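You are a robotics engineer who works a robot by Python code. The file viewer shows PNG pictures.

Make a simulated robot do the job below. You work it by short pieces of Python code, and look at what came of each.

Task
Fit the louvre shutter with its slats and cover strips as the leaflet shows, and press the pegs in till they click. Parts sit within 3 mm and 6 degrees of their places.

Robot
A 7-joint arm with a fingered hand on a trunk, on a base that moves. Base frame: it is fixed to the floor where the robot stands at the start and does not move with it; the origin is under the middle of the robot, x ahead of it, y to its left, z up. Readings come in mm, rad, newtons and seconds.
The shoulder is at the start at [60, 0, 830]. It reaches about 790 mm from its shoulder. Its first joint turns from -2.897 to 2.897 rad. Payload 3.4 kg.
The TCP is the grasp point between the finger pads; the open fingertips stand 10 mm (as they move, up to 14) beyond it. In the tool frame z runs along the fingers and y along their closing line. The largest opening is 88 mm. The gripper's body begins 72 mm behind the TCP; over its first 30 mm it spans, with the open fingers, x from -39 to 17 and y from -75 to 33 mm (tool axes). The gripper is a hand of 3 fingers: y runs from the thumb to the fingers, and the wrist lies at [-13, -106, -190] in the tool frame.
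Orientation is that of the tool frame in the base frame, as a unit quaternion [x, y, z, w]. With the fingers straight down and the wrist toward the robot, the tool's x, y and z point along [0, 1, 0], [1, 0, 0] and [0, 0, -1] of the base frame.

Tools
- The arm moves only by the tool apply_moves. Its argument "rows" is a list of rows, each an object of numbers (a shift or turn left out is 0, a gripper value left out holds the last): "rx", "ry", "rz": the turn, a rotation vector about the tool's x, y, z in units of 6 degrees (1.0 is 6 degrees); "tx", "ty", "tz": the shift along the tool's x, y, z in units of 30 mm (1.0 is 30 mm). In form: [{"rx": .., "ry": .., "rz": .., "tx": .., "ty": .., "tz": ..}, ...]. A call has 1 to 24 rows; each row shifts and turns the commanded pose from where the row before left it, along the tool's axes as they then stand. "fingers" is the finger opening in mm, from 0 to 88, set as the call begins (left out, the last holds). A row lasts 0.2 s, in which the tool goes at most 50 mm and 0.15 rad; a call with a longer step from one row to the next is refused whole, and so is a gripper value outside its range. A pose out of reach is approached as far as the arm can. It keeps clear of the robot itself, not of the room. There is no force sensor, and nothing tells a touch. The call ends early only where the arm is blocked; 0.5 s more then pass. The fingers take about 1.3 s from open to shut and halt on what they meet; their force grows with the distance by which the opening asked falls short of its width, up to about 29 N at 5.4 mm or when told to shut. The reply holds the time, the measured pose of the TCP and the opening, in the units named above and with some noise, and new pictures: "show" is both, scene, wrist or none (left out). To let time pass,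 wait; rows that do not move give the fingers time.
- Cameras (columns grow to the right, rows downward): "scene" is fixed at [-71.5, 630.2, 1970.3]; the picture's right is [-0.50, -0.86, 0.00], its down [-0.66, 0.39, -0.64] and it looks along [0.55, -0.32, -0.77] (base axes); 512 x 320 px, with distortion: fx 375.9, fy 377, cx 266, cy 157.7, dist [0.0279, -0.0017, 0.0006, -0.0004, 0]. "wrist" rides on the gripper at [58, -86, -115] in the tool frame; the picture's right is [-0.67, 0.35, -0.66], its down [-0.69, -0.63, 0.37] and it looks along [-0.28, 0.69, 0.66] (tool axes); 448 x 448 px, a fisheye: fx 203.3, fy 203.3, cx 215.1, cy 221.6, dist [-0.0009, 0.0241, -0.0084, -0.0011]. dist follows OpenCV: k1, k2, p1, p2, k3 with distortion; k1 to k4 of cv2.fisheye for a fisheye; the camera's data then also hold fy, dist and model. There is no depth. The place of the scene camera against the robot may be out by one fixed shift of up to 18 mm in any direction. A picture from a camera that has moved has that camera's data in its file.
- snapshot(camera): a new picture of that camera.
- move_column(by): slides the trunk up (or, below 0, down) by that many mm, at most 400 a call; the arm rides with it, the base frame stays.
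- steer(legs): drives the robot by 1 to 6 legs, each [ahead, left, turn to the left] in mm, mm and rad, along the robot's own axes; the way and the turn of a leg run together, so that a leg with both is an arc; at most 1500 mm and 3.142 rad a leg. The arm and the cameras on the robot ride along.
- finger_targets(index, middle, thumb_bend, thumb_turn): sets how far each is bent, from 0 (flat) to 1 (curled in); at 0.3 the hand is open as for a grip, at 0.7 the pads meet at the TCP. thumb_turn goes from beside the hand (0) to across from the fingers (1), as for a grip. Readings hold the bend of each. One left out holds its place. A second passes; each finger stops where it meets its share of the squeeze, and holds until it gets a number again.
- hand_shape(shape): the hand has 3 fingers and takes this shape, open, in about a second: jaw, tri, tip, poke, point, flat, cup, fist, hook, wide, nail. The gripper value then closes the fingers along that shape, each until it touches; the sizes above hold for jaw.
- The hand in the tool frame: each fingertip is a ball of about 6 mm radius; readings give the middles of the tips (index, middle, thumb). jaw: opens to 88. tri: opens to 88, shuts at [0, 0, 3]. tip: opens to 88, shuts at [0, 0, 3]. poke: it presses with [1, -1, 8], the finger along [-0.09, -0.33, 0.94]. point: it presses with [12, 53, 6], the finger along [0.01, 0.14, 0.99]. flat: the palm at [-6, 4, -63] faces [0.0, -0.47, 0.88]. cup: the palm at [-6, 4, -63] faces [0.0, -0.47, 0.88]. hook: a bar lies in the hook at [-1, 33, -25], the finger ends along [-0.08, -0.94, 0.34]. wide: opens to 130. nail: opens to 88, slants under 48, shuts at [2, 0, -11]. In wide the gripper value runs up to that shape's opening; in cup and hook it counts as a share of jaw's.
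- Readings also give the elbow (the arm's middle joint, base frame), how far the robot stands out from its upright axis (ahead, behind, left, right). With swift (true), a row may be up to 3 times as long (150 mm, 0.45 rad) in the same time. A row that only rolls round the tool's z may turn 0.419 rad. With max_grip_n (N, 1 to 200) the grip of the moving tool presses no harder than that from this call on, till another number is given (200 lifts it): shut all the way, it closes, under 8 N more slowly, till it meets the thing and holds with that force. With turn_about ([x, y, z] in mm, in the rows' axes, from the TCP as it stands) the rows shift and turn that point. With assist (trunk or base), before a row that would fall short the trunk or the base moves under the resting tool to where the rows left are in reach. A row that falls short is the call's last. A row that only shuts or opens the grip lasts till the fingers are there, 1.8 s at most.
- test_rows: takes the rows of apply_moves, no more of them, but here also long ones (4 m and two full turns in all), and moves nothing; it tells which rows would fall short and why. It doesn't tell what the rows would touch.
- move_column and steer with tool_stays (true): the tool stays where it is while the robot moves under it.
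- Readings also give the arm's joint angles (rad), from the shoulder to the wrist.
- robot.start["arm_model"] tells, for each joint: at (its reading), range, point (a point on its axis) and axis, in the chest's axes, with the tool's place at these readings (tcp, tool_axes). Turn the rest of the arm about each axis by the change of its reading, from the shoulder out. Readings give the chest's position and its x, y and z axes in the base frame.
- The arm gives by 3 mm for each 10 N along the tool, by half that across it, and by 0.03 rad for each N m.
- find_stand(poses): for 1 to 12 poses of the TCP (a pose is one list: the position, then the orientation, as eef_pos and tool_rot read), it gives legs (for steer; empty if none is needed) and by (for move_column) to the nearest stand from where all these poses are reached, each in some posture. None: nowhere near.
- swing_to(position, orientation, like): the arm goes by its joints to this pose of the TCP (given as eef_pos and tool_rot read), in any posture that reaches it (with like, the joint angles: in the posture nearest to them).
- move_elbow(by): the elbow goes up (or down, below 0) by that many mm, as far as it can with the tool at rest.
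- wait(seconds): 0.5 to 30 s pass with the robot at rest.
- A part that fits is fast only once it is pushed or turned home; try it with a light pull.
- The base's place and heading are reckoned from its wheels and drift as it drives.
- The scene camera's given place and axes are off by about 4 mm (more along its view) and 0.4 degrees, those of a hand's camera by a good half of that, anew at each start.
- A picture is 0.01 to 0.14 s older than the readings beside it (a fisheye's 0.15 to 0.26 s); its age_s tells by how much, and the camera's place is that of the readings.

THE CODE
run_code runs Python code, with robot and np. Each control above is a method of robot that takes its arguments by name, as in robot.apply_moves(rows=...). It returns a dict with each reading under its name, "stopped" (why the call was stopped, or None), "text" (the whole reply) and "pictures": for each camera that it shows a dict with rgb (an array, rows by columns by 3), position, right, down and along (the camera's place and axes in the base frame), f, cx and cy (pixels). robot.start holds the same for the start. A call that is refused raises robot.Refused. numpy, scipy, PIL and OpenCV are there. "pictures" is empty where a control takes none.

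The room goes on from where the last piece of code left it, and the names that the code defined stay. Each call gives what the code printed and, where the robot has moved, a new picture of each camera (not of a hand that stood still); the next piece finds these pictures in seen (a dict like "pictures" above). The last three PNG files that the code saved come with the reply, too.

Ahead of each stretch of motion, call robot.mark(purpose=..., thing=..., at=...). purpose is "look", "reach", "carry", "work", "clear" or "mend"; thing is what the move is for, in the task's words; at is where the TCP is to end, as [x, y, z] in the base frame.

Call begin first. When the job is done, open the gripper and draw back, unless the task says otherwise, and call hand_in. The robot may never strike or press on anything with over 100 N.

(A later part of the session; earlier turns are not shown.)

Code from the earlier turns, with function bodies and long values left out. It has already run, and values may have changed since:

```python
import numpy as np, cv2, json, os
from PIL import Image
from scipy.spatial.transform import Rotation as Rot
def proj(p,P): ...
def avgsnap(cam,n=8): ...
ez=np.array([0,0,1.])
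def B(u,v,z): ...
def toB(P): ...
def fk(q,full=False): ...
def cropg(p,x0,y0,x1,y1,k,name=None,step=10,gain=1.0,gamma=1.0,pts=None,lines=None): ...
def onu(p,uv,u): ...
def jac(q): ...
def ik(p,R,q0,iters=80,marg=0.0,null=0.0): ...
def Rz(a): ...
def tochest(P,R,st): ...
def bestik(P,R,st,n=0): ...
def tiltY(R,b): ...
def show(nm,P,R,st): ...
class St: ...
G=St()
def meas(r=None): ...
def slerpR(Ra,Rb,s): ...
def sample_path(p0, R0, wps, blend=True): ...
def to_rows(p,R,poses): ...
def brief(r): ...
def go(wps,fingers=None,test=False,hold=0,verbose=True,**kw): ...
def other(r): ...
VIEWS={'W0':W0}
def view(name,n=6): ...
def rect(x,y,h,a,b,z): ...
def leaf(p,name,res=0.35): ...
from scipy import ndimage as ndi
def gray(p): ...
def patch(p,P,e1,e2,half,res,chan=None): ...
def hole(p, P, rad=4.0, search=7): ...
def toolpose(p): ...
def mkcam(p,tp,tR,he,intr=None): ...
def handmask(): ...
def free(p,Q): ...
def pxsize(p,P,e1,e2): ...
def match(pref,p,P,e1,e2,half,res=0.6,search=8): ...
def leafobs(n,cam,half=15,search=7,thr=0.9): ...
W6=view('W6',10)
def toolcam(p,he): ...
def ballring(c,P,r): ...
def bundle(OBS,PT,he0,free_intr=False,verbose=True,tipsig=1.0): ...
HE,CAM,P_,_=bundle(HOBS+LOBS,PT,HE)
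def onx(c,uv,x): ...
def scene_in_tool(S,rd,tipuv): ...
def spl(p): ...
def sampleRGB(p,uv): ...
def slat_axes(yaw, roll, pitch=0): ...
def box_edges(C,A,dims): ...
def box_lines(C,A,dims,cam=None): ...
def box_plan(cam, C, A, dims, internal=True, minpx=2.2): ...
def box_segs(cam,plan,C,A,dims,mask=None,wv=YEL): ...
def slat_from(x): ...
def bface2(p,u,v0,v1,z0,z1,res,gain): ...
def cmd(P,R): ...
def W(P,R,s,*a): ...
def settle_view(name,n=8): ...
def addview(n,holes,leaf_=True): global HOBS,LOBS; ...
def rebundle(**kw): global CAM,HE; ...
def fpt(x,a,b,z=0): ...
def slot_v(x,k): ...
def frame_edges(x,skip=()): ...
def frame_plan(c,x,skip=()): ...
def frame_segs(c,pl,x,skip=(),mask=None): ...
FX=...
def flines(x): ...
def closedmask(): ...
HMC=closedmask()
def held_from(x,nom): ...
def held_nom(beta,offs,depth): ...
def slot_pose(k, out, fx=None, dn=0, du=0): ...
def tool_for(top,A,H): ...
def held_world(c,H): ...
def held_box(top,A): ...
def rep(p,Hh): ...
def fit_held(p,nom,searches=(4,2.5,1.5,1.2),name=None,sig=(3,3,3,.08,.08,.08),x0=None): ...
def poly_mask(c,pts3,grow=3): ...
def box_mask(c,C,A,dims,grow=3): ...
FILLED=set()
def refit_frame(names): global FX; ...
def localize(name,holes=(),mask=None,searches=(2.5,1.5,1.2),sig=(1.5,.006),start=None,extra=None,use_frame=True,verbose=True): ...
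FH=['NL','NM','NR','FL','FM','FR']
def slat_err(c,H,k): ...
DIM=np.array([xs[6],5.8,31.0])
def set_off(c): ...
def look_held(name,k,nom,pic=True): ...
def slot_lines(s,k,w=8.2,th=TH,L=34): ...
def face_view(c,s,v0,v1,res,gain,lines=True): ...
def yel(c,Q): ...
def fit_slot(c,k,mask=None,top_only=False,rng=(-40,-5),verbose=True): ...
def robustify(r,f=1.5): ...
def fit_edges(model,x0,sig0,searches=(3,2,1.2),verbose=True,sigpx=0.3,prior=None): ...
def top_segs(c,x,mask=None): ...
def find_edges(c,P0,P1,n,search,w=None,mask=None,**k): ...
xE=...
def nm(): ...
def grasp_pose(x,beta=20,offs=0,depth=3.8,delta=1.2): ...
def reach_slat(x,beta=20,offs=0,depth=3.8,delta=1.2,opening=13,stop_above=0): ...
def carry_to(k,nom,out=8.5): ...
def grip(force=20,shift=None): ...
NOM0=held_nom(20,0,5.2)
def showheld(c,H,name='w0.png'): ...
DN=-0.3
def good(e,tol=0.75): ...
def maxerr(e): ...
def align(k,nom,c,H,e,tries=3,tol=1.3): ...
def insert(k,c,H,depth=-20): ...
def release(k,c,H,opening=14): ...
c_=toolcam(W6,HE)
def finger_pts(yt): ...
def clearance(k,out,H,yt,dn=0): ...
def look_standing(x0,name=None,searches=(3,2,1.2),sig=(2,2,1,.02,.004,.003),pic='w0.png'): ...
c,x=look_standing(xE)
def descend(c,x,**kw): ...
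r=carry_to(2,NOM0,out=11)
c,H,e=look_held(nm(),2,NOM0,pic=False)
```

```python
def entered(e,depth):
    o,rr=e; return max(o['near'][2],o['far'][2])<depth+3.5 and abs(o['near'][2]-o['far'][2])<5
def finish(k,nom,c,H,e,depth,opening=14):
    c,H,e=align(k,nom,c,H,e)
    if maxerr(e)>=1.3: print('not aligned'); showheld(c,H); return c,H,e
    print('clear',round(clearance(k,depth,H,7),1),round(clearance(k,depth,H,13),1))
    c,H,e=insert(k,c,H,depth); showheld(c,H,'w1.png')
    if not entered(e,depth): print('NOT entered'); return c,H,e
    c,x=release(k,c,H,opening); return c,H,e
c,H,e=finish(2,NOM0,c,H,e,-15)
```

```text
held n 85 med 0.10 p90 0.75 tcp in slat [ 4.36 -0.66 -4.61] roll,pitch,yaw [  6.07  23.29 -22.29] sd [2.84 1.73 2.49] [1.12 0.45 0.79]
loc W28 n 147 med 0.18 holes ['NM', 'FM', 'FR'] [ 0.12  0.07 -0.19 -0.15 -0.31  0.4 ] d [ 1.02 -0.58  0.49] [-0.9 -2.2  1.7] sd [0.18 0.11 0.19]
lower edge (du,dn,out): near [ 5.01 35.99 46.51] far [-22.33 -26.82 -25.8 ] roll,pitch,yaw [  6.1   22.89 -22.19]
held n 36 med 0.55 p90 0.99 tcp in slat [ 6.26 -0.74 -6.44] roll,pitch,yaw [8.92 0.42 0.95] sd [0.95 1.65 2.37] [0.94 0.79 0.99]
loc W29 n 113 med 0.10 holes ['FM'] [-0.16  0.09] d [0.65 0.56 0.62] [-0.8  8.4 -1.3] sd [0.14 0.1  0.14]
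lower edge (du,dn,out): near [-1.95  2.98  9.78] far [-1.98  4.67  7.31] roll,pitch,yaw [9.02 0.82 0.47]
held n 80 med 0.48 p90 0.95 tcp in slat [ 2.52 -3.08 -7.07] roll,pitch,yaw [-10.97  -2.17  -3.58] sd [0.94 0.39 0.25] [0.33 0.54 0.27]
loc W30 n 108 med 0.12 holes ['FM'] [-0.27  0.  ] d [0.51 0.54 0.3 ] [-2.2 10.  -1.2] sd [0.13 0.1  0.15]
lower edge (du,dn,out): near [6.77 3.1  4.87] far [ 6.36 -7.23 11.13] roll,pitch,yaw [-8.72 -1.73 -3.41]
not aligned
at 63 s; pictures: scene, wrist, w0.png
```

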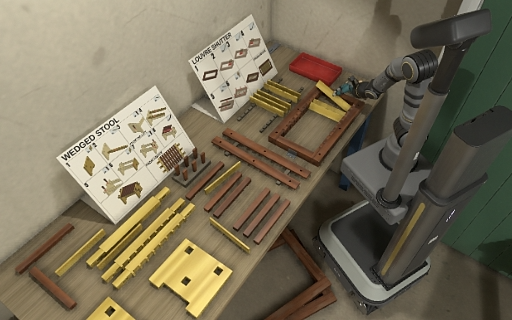

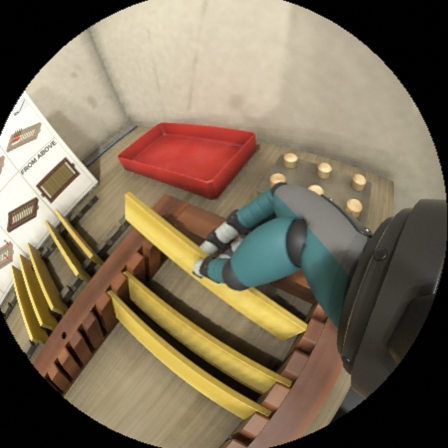

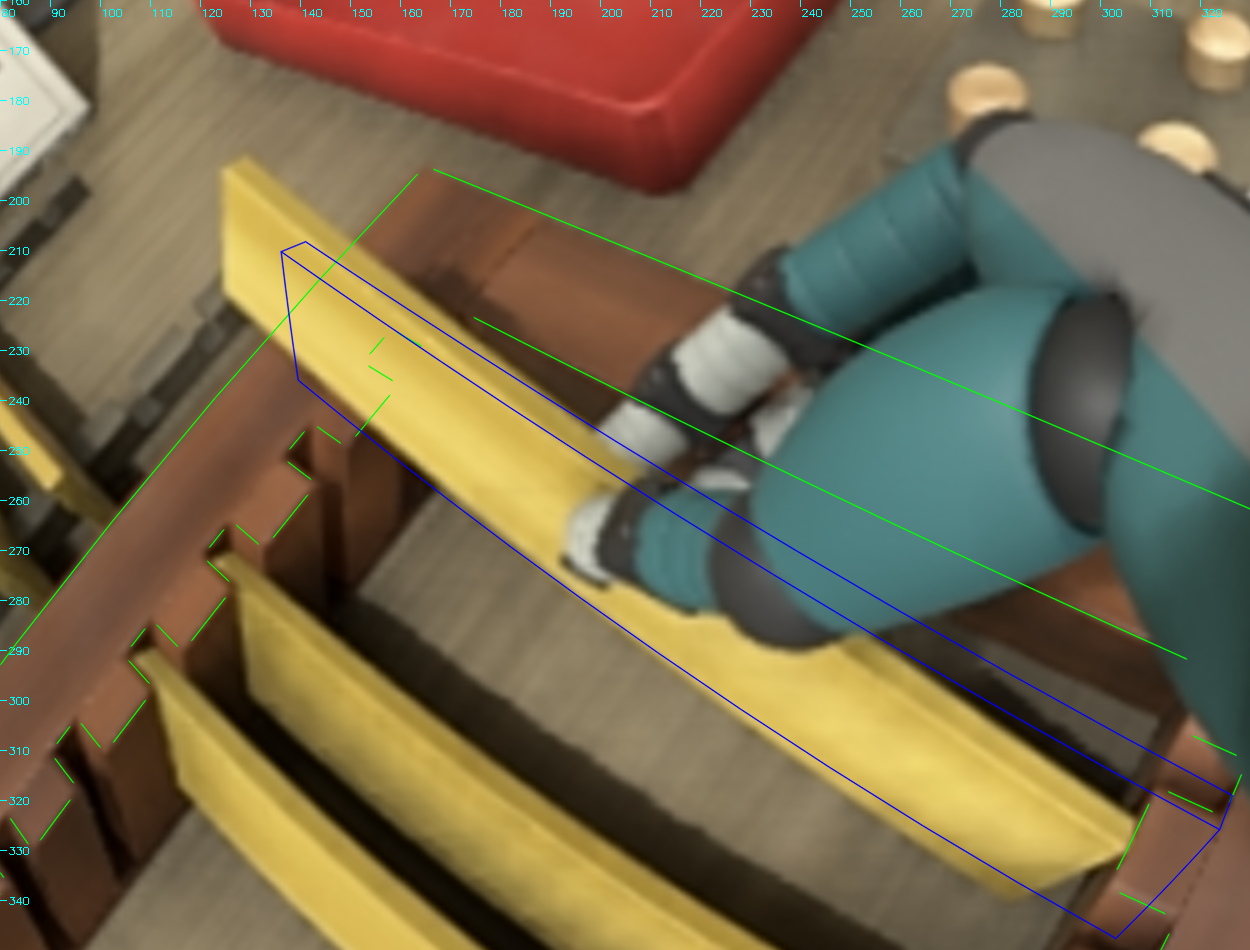

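```python
a=[cropg(VIEWS[n],80,160,340,370,3,step=20) for n in ('W27','W28','W29','W30')]
Image.fromarray(np.vstack([np.hstack(a[:2]),np.hstack(a[2:])])).save('d.png')
for r in G.log[-4:]: print(brief(r),r['fingertips'])
print(toB(G.cp))
Sx=avgsnap('scene',10); cropg(Sx,280,55,400,135,10,'s0.png',gamma=0.8);
```

```text
t=56.3 pos=[ 865.6 -301.3  863.8] B=[ 664.4 -631.4  863.8] w=0.1 q=[2.154, -0.311, 1.948, 2.11, 0.602, 0.728, 0.773] elbow=[552.2, -250.5, 1223.3] stop=None [[4.0, 5.1, 2.6], [-11.9, 5.3, 3.6], [-3.3, -7.9, 2.5]]
t=57.5 pos=[ 870.5 -297.9  861.8] B=[ 670.2 -630.3  861.8] w=0.1 q=[2.018, -0.34, 1.869, 2.136, 0.546, 0.651, 0.906] elbow=[545.8, -237.8, 1221.8] stop=None [[2.0, 5.0, 1.9], [-12.1, 3.7, 2.8], [-1.8, -8.5, 1.9]]
t=61.2 pos=[ 871.2 -298.2  860.6] B=[ 670.8 -630.9  860.6] w=0.1 q=[2.244, -0.096, 2.039, 2.531, 2.227, 0.431, -0.967] elbow=[521.1, -295.7, 1237.2] stop=None [[4.7, 5.3, 3.8], [-10.7, 0.6, 1.8], [1.1, -9.6, 3.0]]
t=62.7 pos=[ 874.2 -296.7  861. ] B=[ 674.1 -630.7  861. ] w=0.1 q=[2.108, -0.105, 1.969, 2.559, 2.569, 0.419, -1.314] elbow=[521.7, -291.4, 1235.7] stop=None [[3.5, 5.6, 2.9], [-10.9, 2.3, 2.4], [1.1, -9.6, 3.0]]
[ 673.78849586 -629.87759636  858.39358024]
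at 63 s; pictures: d.png, s0.png
```

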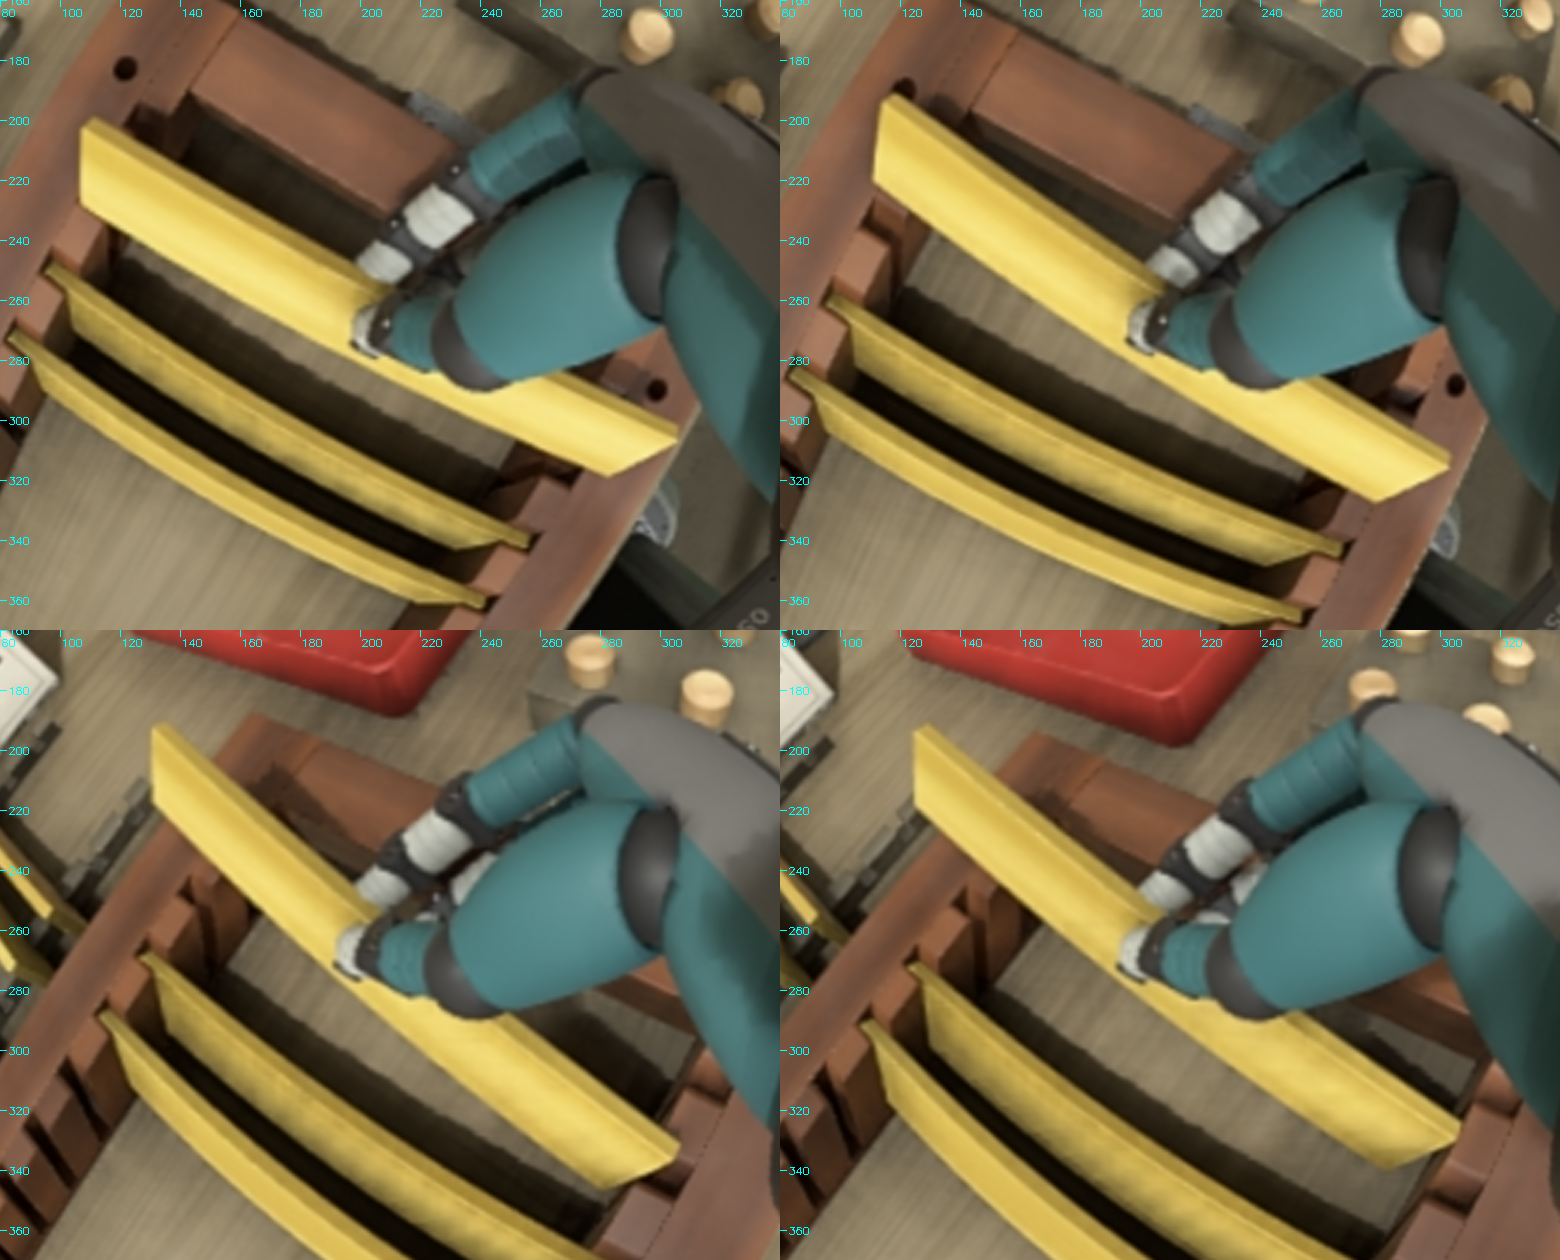

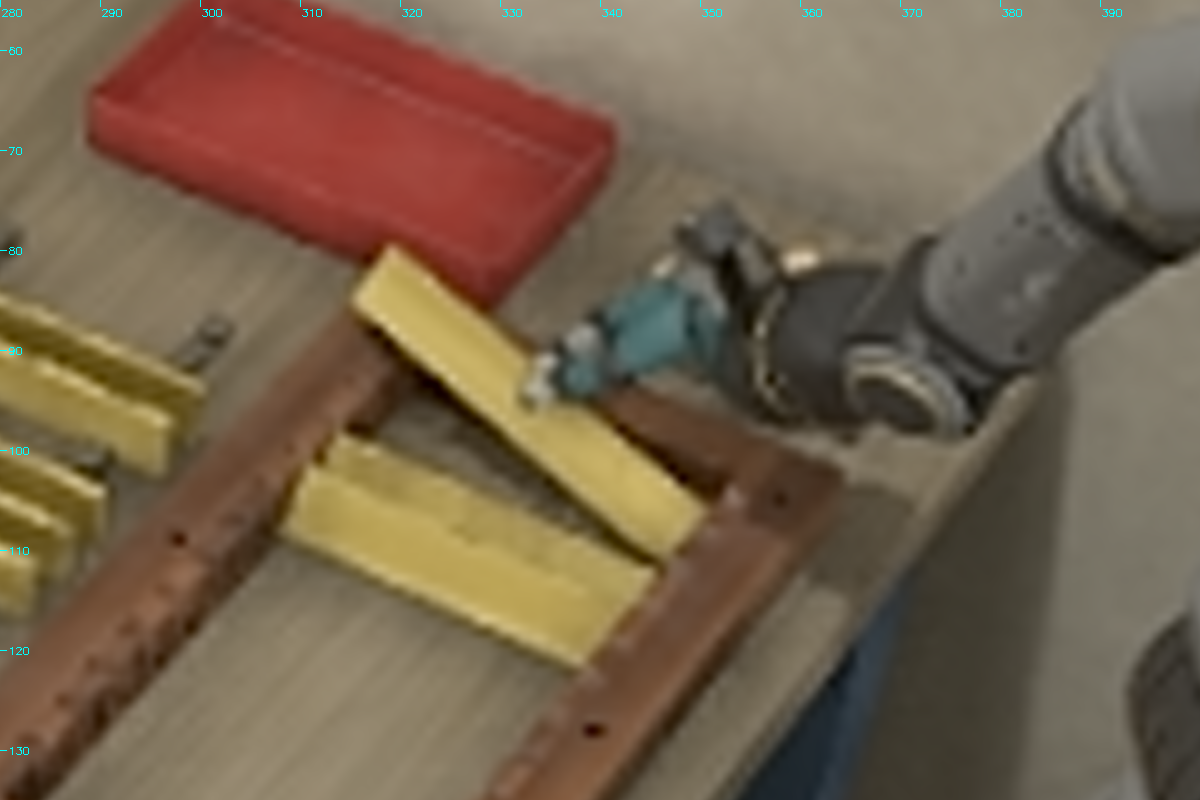

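```python
from scipy.optimize import minimize
def chroma(p):
    if 'ch' not in p:
        I=p['rgb'].astype(np.float32); y=((I[...,0]+I[...,1])/2-I[...,2]); s=I.mean(2)+25
        p['ch']=np.clip((np.minimum(I[...,1]*1.12,I[...,0])-I[...,2])/s,0,1)*np.clip(I[...,1]/110,0,1)*np.clip((I[...,1]/(I[...,0]+1)-0.66)/0.1,0,1)
    return p['ch']
def coarse_held(p,nom,span=(12,12,14),seeds=400):
    c=toolcam(p,HE); ch=chroma(p); rng=np.random.default_rng(0); h=DIM/2
    s=np.linspace(-h[0],h[0],30); t=np.linspace(-h[2],h[2],5)
    # outline in slat axes (camera sees +normal face and top): points and inward directions
    L=np.vstack([np.c_[s,np.full(30,-h[1]),np.full(30,h[2])],np.c_[s,np.full(30,h[1]),np.full(30,-h[2])],np.c_[np.full(5,-h[0]),np.full(5,h[1]),t],np.c_[np.full(5,h[0]),np.full(5,h[1]),t]])
    In=np.vstack([np.tile([0,.8,-.6],(30,1)),np.tile([0,-.5,.85],(30,1)),np.tile([1,0,0],(5,1)),np.tile([-1,0,0],(5,1))]); wt=np.r_[np.ones(60),np.full(10,2.5)]
    def pose(x):
        Rm=Rot.from_rotvec(nom[1]@np.radians(x[3:])).as_matrix(); A=Rm@nom[1]; top=Rm@nom[0]+x[:3]; return top,A
    def score(x,im,d):
        top,A=pose(x); C=top-A[:,2]*h[2]; uv=proj(c,C+np.vstack([L+d*In,L-d*In])@A.T); ui=np.clip(np.round(uv).astype(int),0,447)
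        v=ndi.map_coordinates(im,[uv[:,1],uv[:,0]],order=1); m=(HMC[ui[:,1],ui[:,0]]==0); m=m[:70]&m[70:]
        return -((v[:70]-v[70:])*wt*m).sum()+0.02*(x[:3]**2).sum()
    im1=ndi.gaussian_filter(ch,2.5); im2=ndi.gaussian_filter(ch,0.8)
    X=np.c_[np.zeros((seeds,3)),rng.uniform(-1,1,(seeds,3))*span]; X[0]=0
    sc=[score(x,im1,4) for x in X]; best=None
    for i in np.argsort(sc)[:4]:
        r=minimize(score,X[i],args=(im1,3.5),method='Powell',options=dict(xtol=.2,ftol=1e-3,maxfev=400)); r=minimize(score,r.x,args=(im2,1.6),method='Powell',options=dict(xtol=.05,ftol=1e-4,maxfev=600))
        if best is None or r.fun<best.fun: best=r
    return pose(best.x)
class FitBad(Exception): pass
def fit_held2(p,nom,span=(12,12,14),ref=None,gate=True,name=None,nmin=100):
    c=toolcam(p,HE); n0=coarse_held(p,nom,span); x=np.zeros(6)
    for ss in ((2.2,),(1.5,1.2,1.2)):
        pl=box_plan(c,*held_from(x,n0),internal=False)
        x,sd=fit_edges(lambda x:box_segs(c,pl,*held_from(x,n0),mask=HMC,wv=None),x,(4,4,4,.1,.1,.1),searches=ss,verbose=False,prior=np.zeros(6))
    C,A,_=held_from(x,n0); top=C+A[:,2]*DIM[2]/2; ref=ref or nom
    rr=np.degrees(ref[1].T@Rot.from_matrix(A@ref[1].T).as_rotvec()); med,p90=np.median(abs(G.r)),np.percentile(abs(G.r),90)
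    print('held n',len(G.r),'med %.2f p90 %.2f'%(med,p90),'tcp in slat',(A.T@-top).round(2),'roll,pitch,yaw',rr.round(2))
    if name: cropg(c,70,150,340,360,4.5,name,step=20,lines=box_lines(C,A,DIM,c))
    if gate and (len(G.r)<nmin or med>0.17 or p90>0.45):
        cropg(c,70,150,340,360,4.5,'bad.png',step=20,lines=box_lines(C,A,DIM,c)); raise FitBad('in-hand fit poor')
    return top,A
HH={}
for n in ('W22','W27','W28','W29','W30'):
    HH[n]=fit_held2(VIEWS[n],NOM0,span=(15,15,20),gate=False,name='w0.png' if n=='W30' else ('w1.png' if n=='W28' else None))
for n in ('W28','W29','W30'):
    VIEWS[n]['mask']=HMC|box_mask(toolcam(VIEWS[n],HE),*held_box(*HH[n])); c=localize(n,FH); slat_err(c,HH[n],2)
    top,A=held_world(c,HH[n]); print([toB(top+s*A[:,0]*DIM[0]/2-t*A[:,2]*DIM[2]).round(1) for s in(-1,1) for t in(0,1)])
```

```text
held n 133 med 0.09 p90 0.19 tcp in slat [ 1.2  -1.29 -6.16] roll,pitch,yaw [ 4.21  1.11 -2.26]
held n 133 med 0.09 p90 0.20 tcp in slat [ 2.45 -1.82 -4.23] roll,pitch,yaw [4.57 0.9  2.57]
held n 134 med 0.10 p90 0.20 tcp in slat [ 2.06 -1.49 -4.31] roll,pitch,yaw [ 6.84 -0.47 -2.88]
held n 138 med 0.10 p90 0.30 tcp in slat [ 0.64 -3.23 -5.15] roll,pitch,yaw [  1.84   9.39 -18.21]
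held n 138 med 0.09 p90 0.20 tcp in slat [ 0.62 -2.77 -4.8 ] roll,pitch,yaw [  2.46   7.21 -13.54]
loc W28 n 150 med 0.20 holes ['NM', 'FM'] [ 0.02  0.46 -0.11 -0.21] d [ 0.92 -0.87 -0.09] [ 2.8 -6.   2.3] sd [0.2  0.1  0.18]
lower edge (du,dn,out): near [3.75 8.13 2.47] far [ 2.89 -8.11  9.2 ] roll,pitch,yaw [ 2.47 -2.24 -5.09]
[array([ 578.8, -624.5,  866.6]), array([ 580.1, -605.7,  841.9]), array([ 759.4, -641.6,  862.7]), array([ 760.6, -622.8,  838.1])]
loc W29 n 120 med 0.11 holes ['FM'] [-0.15  0.07] d [0.68 0.57 0.65] [-0.8  8.6 -1.1] sd [0.13 0.09 0.14]
lower edge (du,dn,out): near [ 15.05  -1.3  -18.03] far [ 7.71  1.63 32.94] roll,pitch,yaw [ -5.36 -16.35   0.17]
[array([ 582.7, -616.3,  845.6]), array([ 591.4, -601.7,  819.7]), array([ 756.7, -643.1,  889.1]), array([ 765.5, -628.4,  863.2])]
loc W30 n 114 med 0.11 holes ['FM'] [-0.27  0.  ] d [0.65 0.44 0.37] [-1.6 11.6 -0.4] sd [0.12 0.11 0.15]
lower edge (du,dn,out): near [ 20.98 -16.06 -19.84] far [11.06  7.95 34.24] roll,pitch,yaw [-12.21 -18.16   5.83]
[array([ 587.4, -624.4,  836.8]), array([ 597.3, -612.7,  809.8]), array([ 758.9, -635.6,  894.8]), array([ 768.8, -624. ,  867.9])]
at 63 s; pictures: w1.png, w0.png
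```

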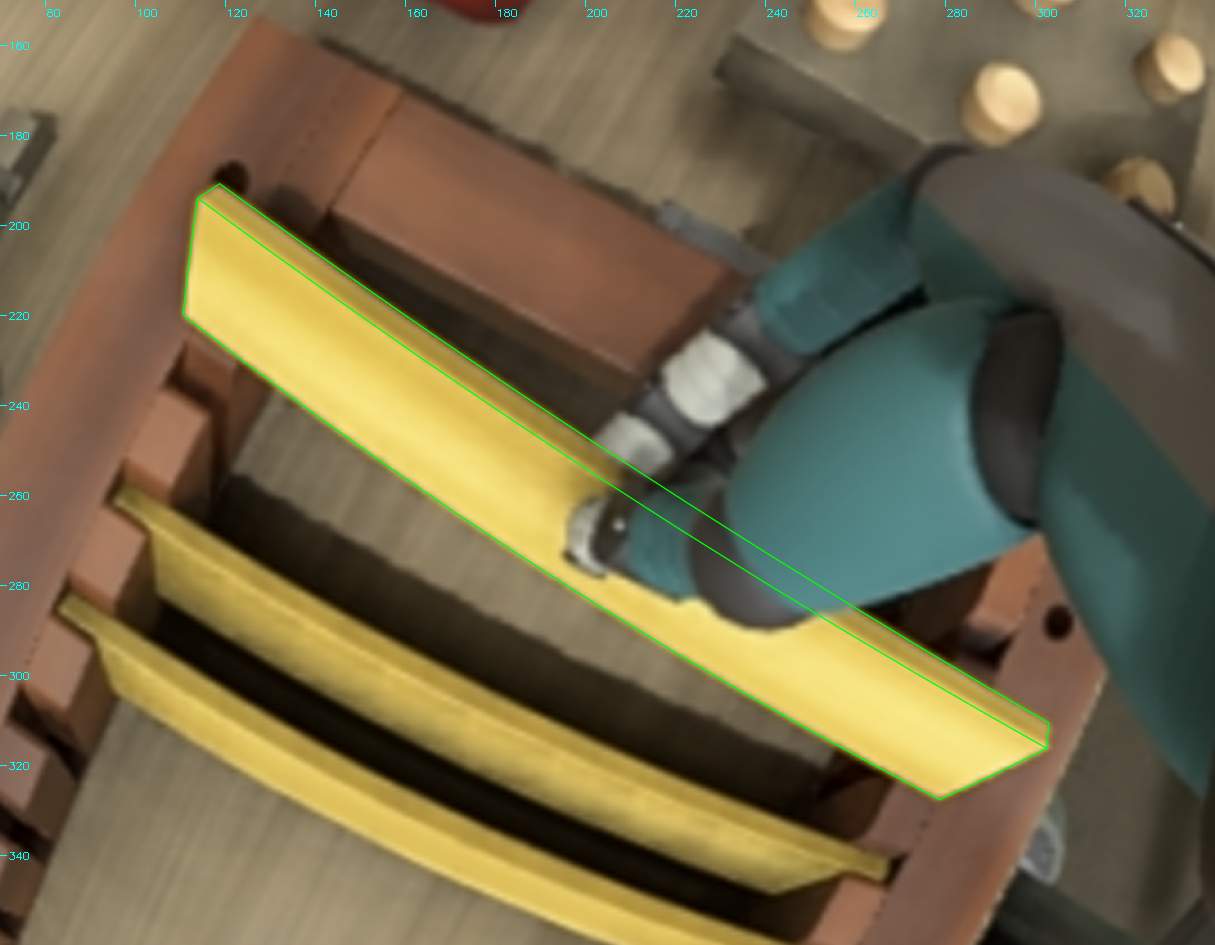

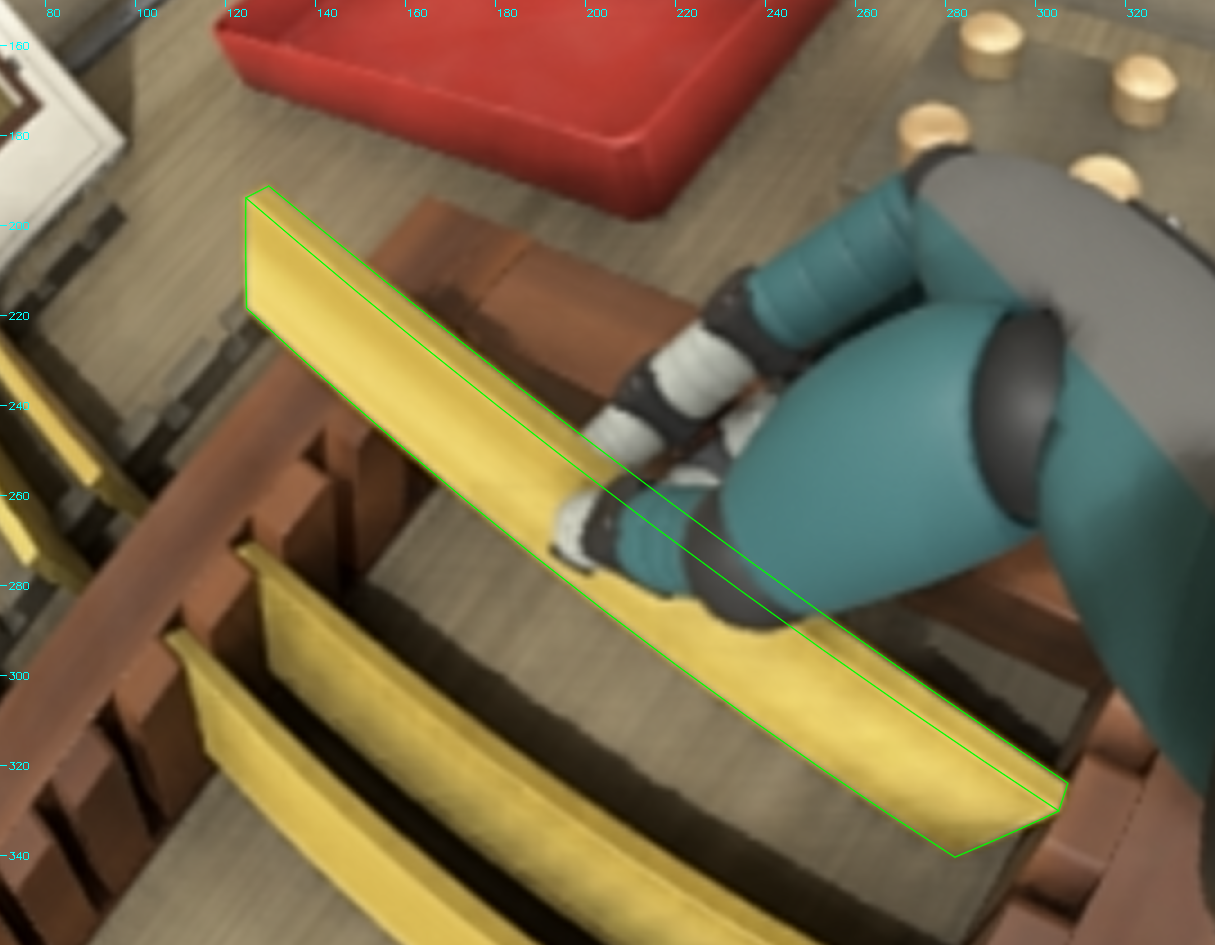

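```python
def look_held(name,k,nom,pic=False,span=(10,10,14)):
    c=settle_view(name); H=fit_held2(VIEWS[name],nom,span=span,ref=G.ref)
    VIEWS[name]['mask']=HMC|box_mask(toolcam(VIEWS[name],HE),*held_box(*H))
    c=localize(name,FH); e=slat_err(c,H,k); print('tips',G.last['fingertips'])
    if np.linalg.norm(c['tp2']-c['tp'])>G.loclim: raise FitBad('localisation far from reading')
    return c,H,e
G.ref=NOM0; G.loclim=3.5
c=CAM['W30']; H=HH['W30']; set_off(c)
Pt,Rt=tool_for(*slot_pose(2,16,dn=DN),H)
P1=c['tp2']+B(2,0,10); P2=c['tp2']+B(2,0,32)
path=sample_path(c['tp2'],c['tR2'],[(P1,c['tR2'],8),(P2,slerpR(c['tR2'],Rt,0.25),15,0.08),(Pt,Rt,10,0.08)])
for p_,R_ in path:
    top=p_+R_@H[0]; A=R_@H[1]; print([toB(top+s*A[:,0]*DIM[0]/2-t*A[:,2]*DIM[2]).round(0) for s,t in((-1,0),(-1,1),(1,1))])
wp=[W(P1,c['tR2'],8),W(P2,slerpR(c['tR2'],Rt,0.25),15,0.08),W(Pt,Rt,10,0.08)]
go(wp,test=True)
robot.mark(purpose='mend',thing='slat',at=Pt.tolist())
r=go(wp,hold=3)
c,H,e=look_held(nm(),2,H); showheld(c,H)
```

```text
[array([ 589., -624.,  844.]), array([ 599., -613.,  817.]), array([ 770., -624.,  875.])]
[array([ 589., -625.,  858.]), array([ 598., -612.,  831.]), array([ 771., -623.,  884.])]
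[array([ 588., -626.,  876.]), array([ 595., -612.,  849.]), array([ 771., -622.,  893.])]
[array([ 584., -628.,  876.]), array([ 590., -614.,  849.]), array([ 768., -622.,  881.])]
[array([ 581., -631.,  875.]), array([ 585., -616.,  848.]), array([ 765., -621.,  870.])]
[array([ 579., -635.,  874.]), array([ 580., -618.,  848.]), array([ 762., -621.,  859.])]
[array([ 576., -638.,  874.]), array([ 576., -620.,  848.]), array([ 758., -620.,  848.])]
7 every row is in reach
fingertips at the last pose, as now bent (base frame): [[876.0, -306.0, 865.0], [862.0, -309.0, 859.0], [866.0, -298.0, 870.0]]
t=65.3 pos=[ 869.2 -307.7  868.2] B=[ 665.  -638.7  868.2] w=0.1 q=[1.592, 0.555, 1.525, 2.267, 2.402, -0.438, -1.513] elbow=[505.3, -444.3, 1203.3] stop=None err [-1.  -2.   2.5] [ 0.042  0.003 -0.002]
held n 136 med 0.10 p90 0.20 tcp in slat [ 2.55 -2.24 -4.36] roll,pitch,yaw [ 1.98  5.96 -0.76]
loc W31 n 152 med 0.18 holes ['FM', 'FR'] [-0.1   0.07  0.13 -0.08] d [ 0.89  0.3  -0.04] [-0.9  1.7  1.5] sd [0.18 0.11 0.14]
lower edge (du,dn,out): near [ -0.47 -22.7   13.81] far [-5.06 17.62 18.03] roll,pitch,yaw [-1.21 -1.48 12.83]
tips [[2.3, 5.1, 3.2], [-8.0, 5.0, 4.3], [-2.9, -8.0, 2.1]]
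at 65 s; pictures: scene, wrist, w0.png
```

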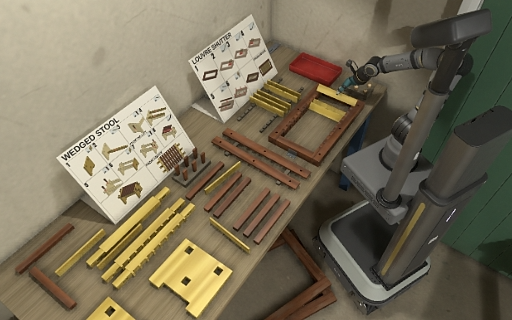

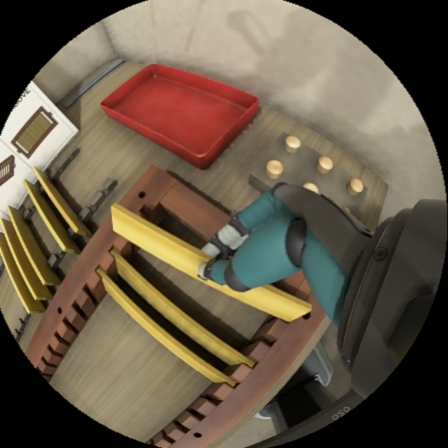

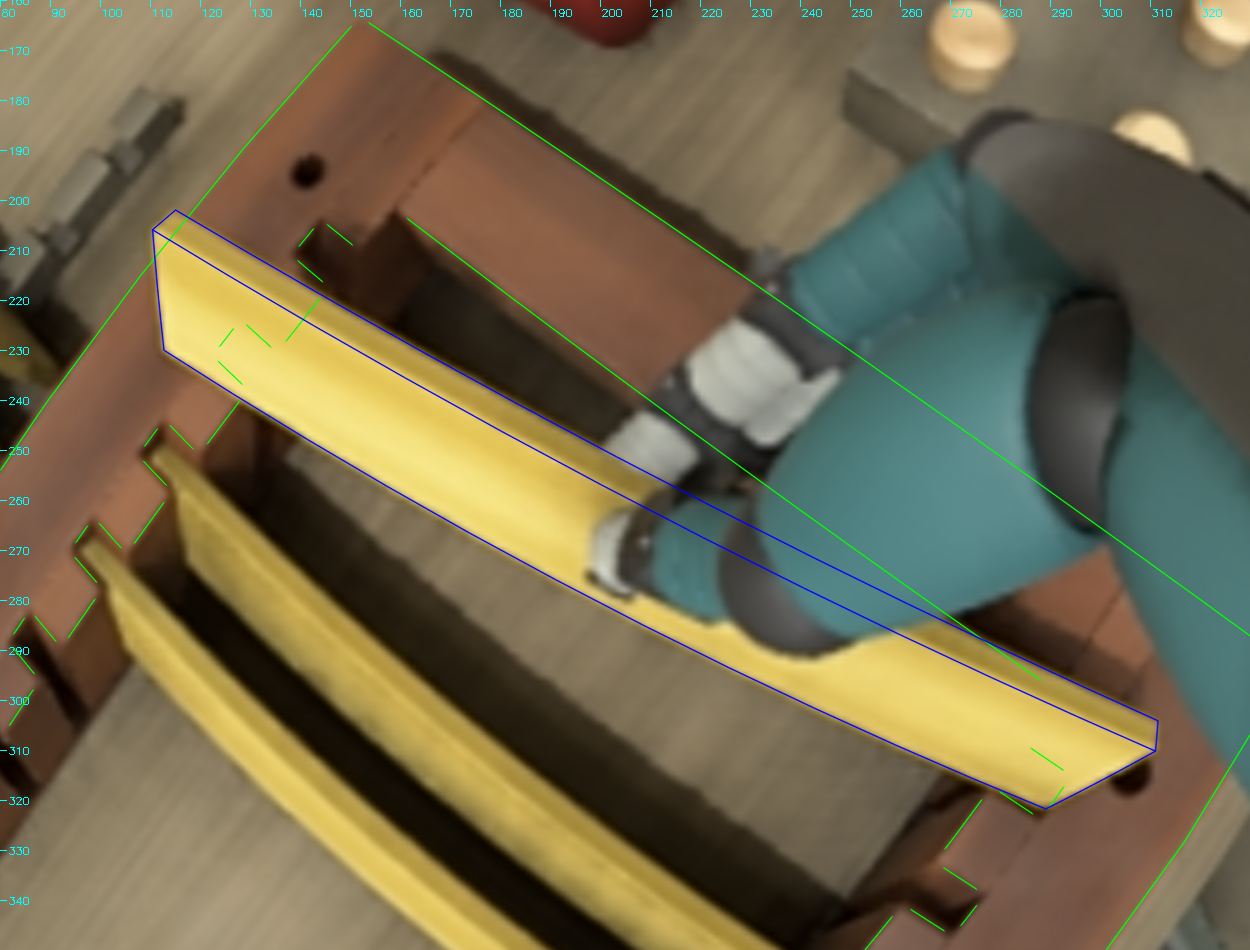

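```python
print(G.last['text'])
def chest_of(r):
    return np.array(r['chest position']),np.array(r['chest axes']).T
def to_chest(P,R,r=None):
    c0,Rc=chest_of(r or G.last); return Rc.T@(P-c0),Rc.T@R
q=np.array(G.last['joint angles']); p_,R_=fk(q); pm,Rm=to_chest(*meas()); print('fk err',(p_-pm).round(1),Rot.from_matrix(R_@Rm.T).as_rotvec().round(3))
Pt,Rt=tool_for(*slot_pose(2,14,dn=DN),H)
def follow(q,poses):
    out=[]
    for P,R in poses:
        q,e_=ik(*to_chest(P,R),q,iters=40); out.append((q.copy(),e_))
    return out
cp,cR=meas()
for q_,e_ in follow(q,sample_path(cp,cR,[(cp+15*ez,cR,8),(Pt+10*ez,Rt,10,0.04),(Pt,Rt,10)])): print(q_.round(2),round(e_,2))
print(ik(*to_chest(Pt,Rt),[2.02,-0.34,1.87,2.14,0.55,0.65,0.9]))
set_off(c)
go([W(c['tp2']+15*ez,c['tR2'],8),W(Pt+10*ez,Rt,10,0.06),W(Pt,Rt,10)],test=True);
```

```text
t: 65.3
eef_pos: [869.2, -307.7, 868.2]
tool_rot: [0.889, 0.236, 0.197, -0.338]
width: 0.1
shape: jaw
bend: [0.71, 0.7, 0.69, 1.0]
fingertips: [[2.3, 5.1, 3.2], [-8.0, 5.0, 4.3], [-2.9, -8.0, 2.1]]
joint angles: [1.592, 0.555, 1.525, 2.267, 2.402, -0.438, -1.513]
elbow: [505.3, -444.3, 1203.3]
joints allow a turn about the tool's z of: [5.236, -1.222]
trunk travel left (down, up): [-453.0, 137.0]
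robot x, y, heading: [413.1, -306.5, -0.005]
stands out: [477.0, 254.0, 267.0, 268.0]
chest position: [412.3, -305.9, 979.8]
chest axes: [[1.0, -0.0062, 0.0005], [0.0062, 1.0, -0.0003], [-0.0005, 0.0003, 1.0]]
fk err [1.2 1.4 0. ] [ 0.     0.001 -0.001]
[ 1.63  0.56  1.57  2.26  2.41 -0.46 -1.53] 0.0
[ 1.66  0.57  1.61  2.26  2.43 -0.49 -1.53] 0.0
[ 1.64  0.54  1.6   2.24  2.44 -0.51 -1.5 ] 0.0
[ 1.61  0.51  1.59  2.23  2.46 -0.53 -1.47] 0.0
[ 1.58  0.49  1.57  2.22  2.47 -0.55 -1.44] 0.0
[ 1.55  0.47  1.55  2.21  2.48 -0.58 -1.41] 0.0
[ 1.51  0.45  1.53  2.19  2.5  -0.6  -1.38] 0.0
[ 1.47  0.43  1.5   2.18  2.5  -0.62 -1.35] 0.0
[ 1.43  0.43  1.44  2.19  2.48 -0.59 -1.33] 0.0
(array([ 2.08407823, -0.23595585,  1.89938398,  2.18741173,  0.61345708,  0.58010349,  0.78959033]), np.float64(1.4569990198529641e-05))
7 every row is in reach
fingertips at the last pose, as now bent (base frame): [[876.0, -304.0, 862.0], [867.0, -305.0, 858.0], [866.0, -296.0, 868.0]]
at 65 s; pictures: scene, wrist
```

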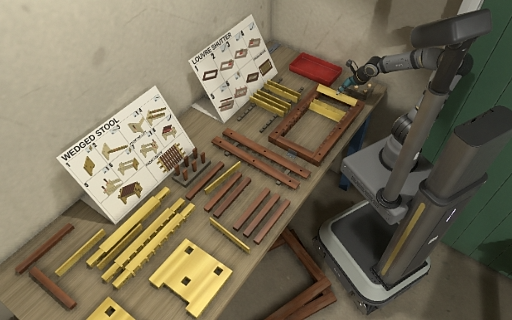

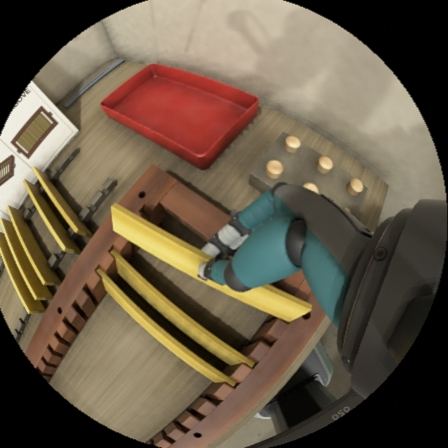

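```python
import re,ast
def test_tips(rows):
    t=robot.test_rows(rows=rows)['text']; m=re.search(r'\(base frame\): (\[\[.*\]\])',t)
    return (np.array(ast.literal_eval(m.group(1))) if m else None),t
def internal_pose():
    tips=np.array(G.last['fingertips']); A=[];Bq=[]
    for d in ([0,0,0],[0,0,-600],[600,0,0],[0,600,0],[-600,0,0],[0,-600,0]):
        T,t=test_tips([dict(tx=d[0]/30,ty=d[1]/30,tz=d[2]/30)])
        if T is None: print(t); continue
        A+=list(tips+d); Bq+=list(T)
    A=np.array(A);Bq=np.array(Bq); R=Rot.align_vectors(Bq-Bq.mean(0),A-A.mean(0))[0].as_matrix(); p=Bq.mean(0)-R@A.mean(0)
    return p,R
p_,R_=internal_pose()
print('vs my commanded',toB(p_-G.cp).round(1),toB(Rot.from_matrix(R_@G.cR.T).as_rotvec()).round(4))
print('vs measured',toB(p_-meas()[0]).round(1),toB(Rot.from_matrix(R_@meas()[1].T).as_rotvec()).round(4))
```

```text
vs my commanded [-0.  -0.8  1.6] [0.0432 0.0017 0.0038]
vs measured [ 1.   1.1 -1. ] [ 0.0011 -0.0009  0.0057]
at 65 s; pictures: scene, wrist
```

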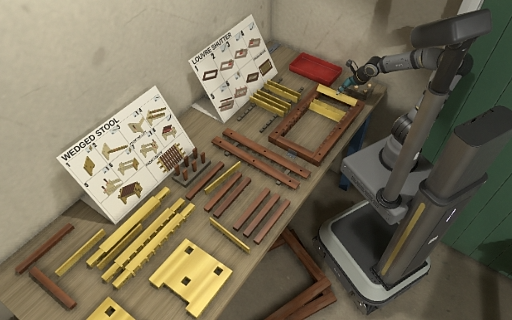

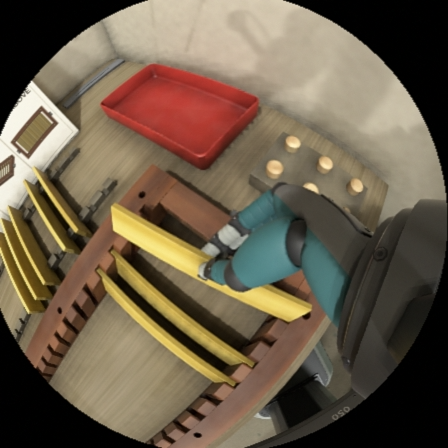

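```python
def sync():
    p,R=internal_pose(); d=np.linalg.norm(p-G.cp); a=np.linalg.norm(Rot.from_matrix(R@G.cR.T).as_rotvec())
    if d>0.8 or a>0.002: print('sync',toB(p-G.cp).round(1),toB(Rot.from_matrix(R@G.cR.T).as_rotvec()).round(4)); G.cp,G.cR=p,R
sync(); set_off(c); print(toB(G.off))
r=go([W(c['tp2']+14*ez,c['tR2'],7),W(Pt+8*ez,Rt,10,0.06),W(Pt,Rt,8)],hold=3)
sync()
c,H,e=look_held(nm(),2,H); showheld(c,H)
```

```text
sync [-0.  -0.8  1.6] [0.0432 0.0017 0.0038]
[ 0.54565914 -0.83062902  0.86440857]
t=67.3 pos=[ 871.9 -303.5  866.6] B=[ 669.2 -636.   866.6] w=0.1 q=[1.433, 0.475, 1.466, 2.185, 2.419, -0.616, -1.288] elbow=[522.9, -424.7, 1208.7] stop=None err [ 0.2 -0.5  0.4] [-0.007  0.001  0.003]
sync [ 1.2 -0.2  0.5] [ 0.     -0.      0.0001]
held n 132 med 0.10 p90 0.21 tcp in slat [ 1.7  -3.2  -4.97] roll,pitch,yaw [-0.68  5.15  4.07]
loc W32 n 153 med 0.10 holes ['NM', 'FM', 'FR'] [ 0.01  0.06 -0.06 -0.03  0.03 -0.02] d [-0.25  0.87  0.11] [ 2.3 -0.9  0.1] sd [0.16 0.08 0.13]
lower edge (du,dn,out): near [ 2.03 -8.82 13.56] far [ 1.3   7.4  15.15] roll,pitch,yaw [-2.88 -0.63  5.12]
tips [[2.0, 2.7, 2.1], [-7.7, 4.0, 2.7], [-3.0, -8.5, 3.5]]
at 67 s; pictures: scene, wrist, w0.png
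```

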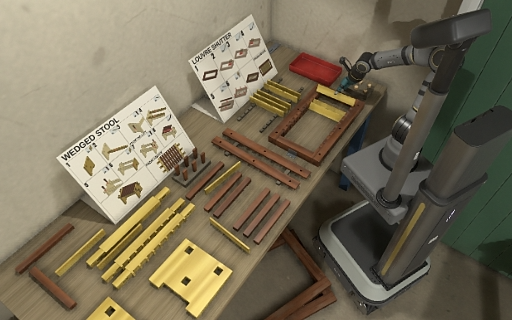

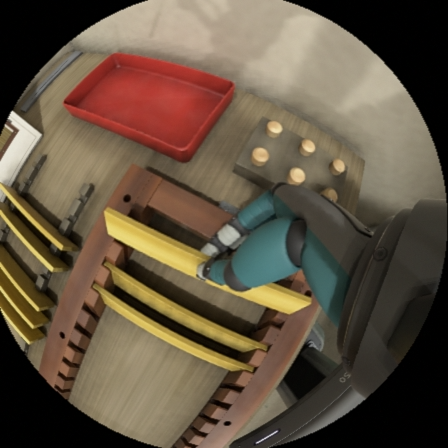

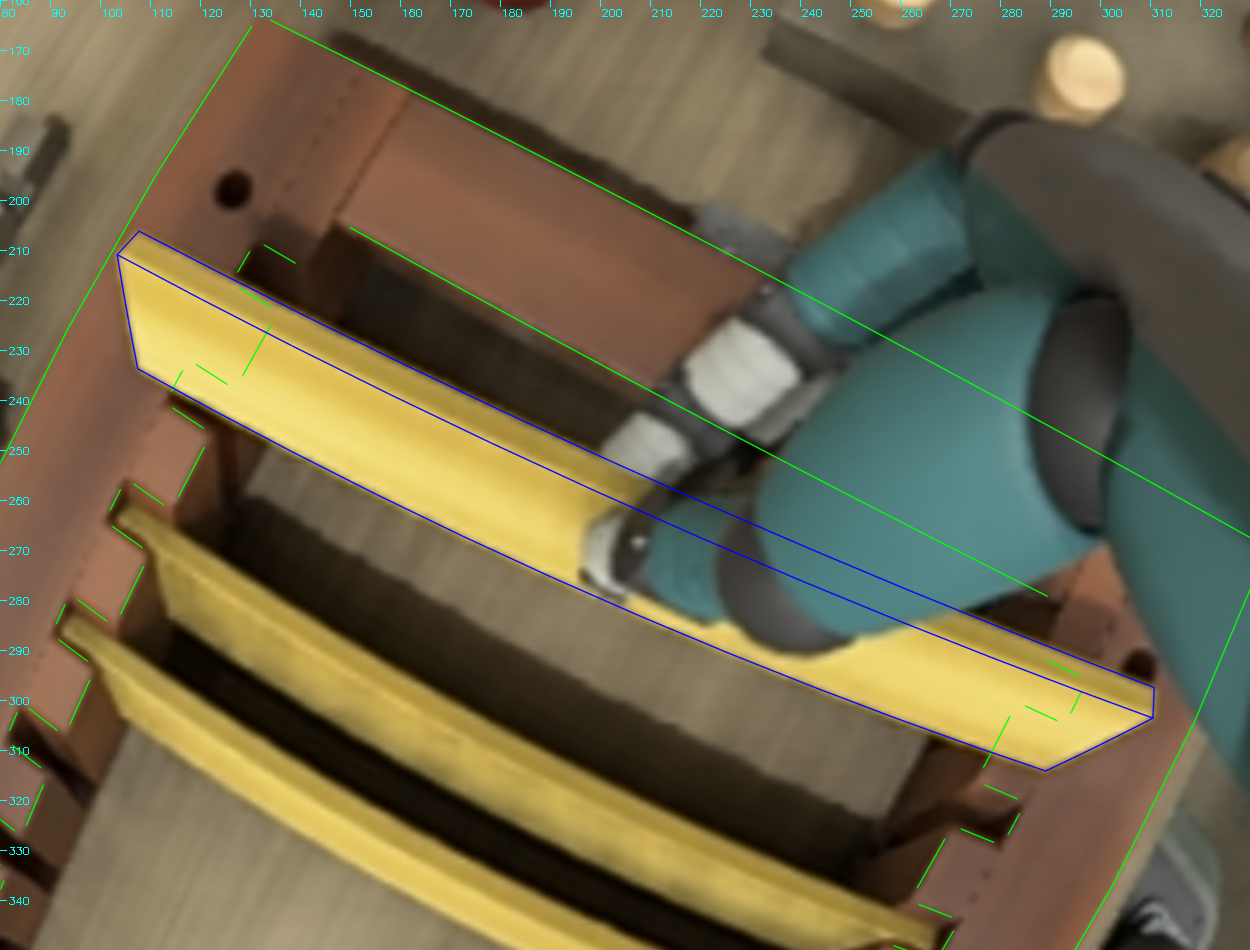

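```python
def correct(k,c,H,out,lim=(12,7)):
    sync(); set_off(c); P,R=tool_for(*slot_pose(k,out,dn=DN),H)
    a=np.degrees(np.linalg.norm(Rot.from_matrix(R@c['tR2'].T).as_rotvec()))
    if np.linalg.norm(P-c['tp2'])>lim[0] or a>lim[1]: raise FitBad('correction too large: %.1f mm %.1f deg'%(np.linalg.norm(P-c['tp2']),a))
    go([W(P,R,5,0.04)],hold=3,verbose=False)
    return look_held(nm(),k,H)
c,H,e=correct(2,c,H,10); showheld(c,H)
```

```text
held n 93 med 0.10 p90 0.21 tcp in slat [-0.44 -2.53 -5.21] roll,pitch,yaw [-4.82  7.78 14.76]
Traceback (most recent call last):
  File "code64", line 8, in <module>
    c,H,e=correct(2,c,H,10); showheld(c,H)
          ~~~~~~~^^^^^^^^^^
  File "code64", line 7, in correct
    return look_held(nm(),k,H)
  File "code60", line 3, in look_held
    c=settle_view(name); H=fit_held2(VIEWS[name],nom,span=span,ref=G.ref)
                           ~~~~~~~~~^^^^^^^^^^^^^^^^^^^^^^^^^^^^^^^^^^^^^
  File "code59", line 38, in fit_held2
    cropg(c,70,150,340,360,4.5,'bad.png',step=20,lines=box_lines(C,A,DIM,c)); raise FitBad('in-hand fit poor')
                                                                              ^^^^^^^^^^^^^^^^^^^^^^^^^^^^^^^^
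FitBad: in-hand fit poor
at 69 s; pictures: scene, wrist, bad.png
```

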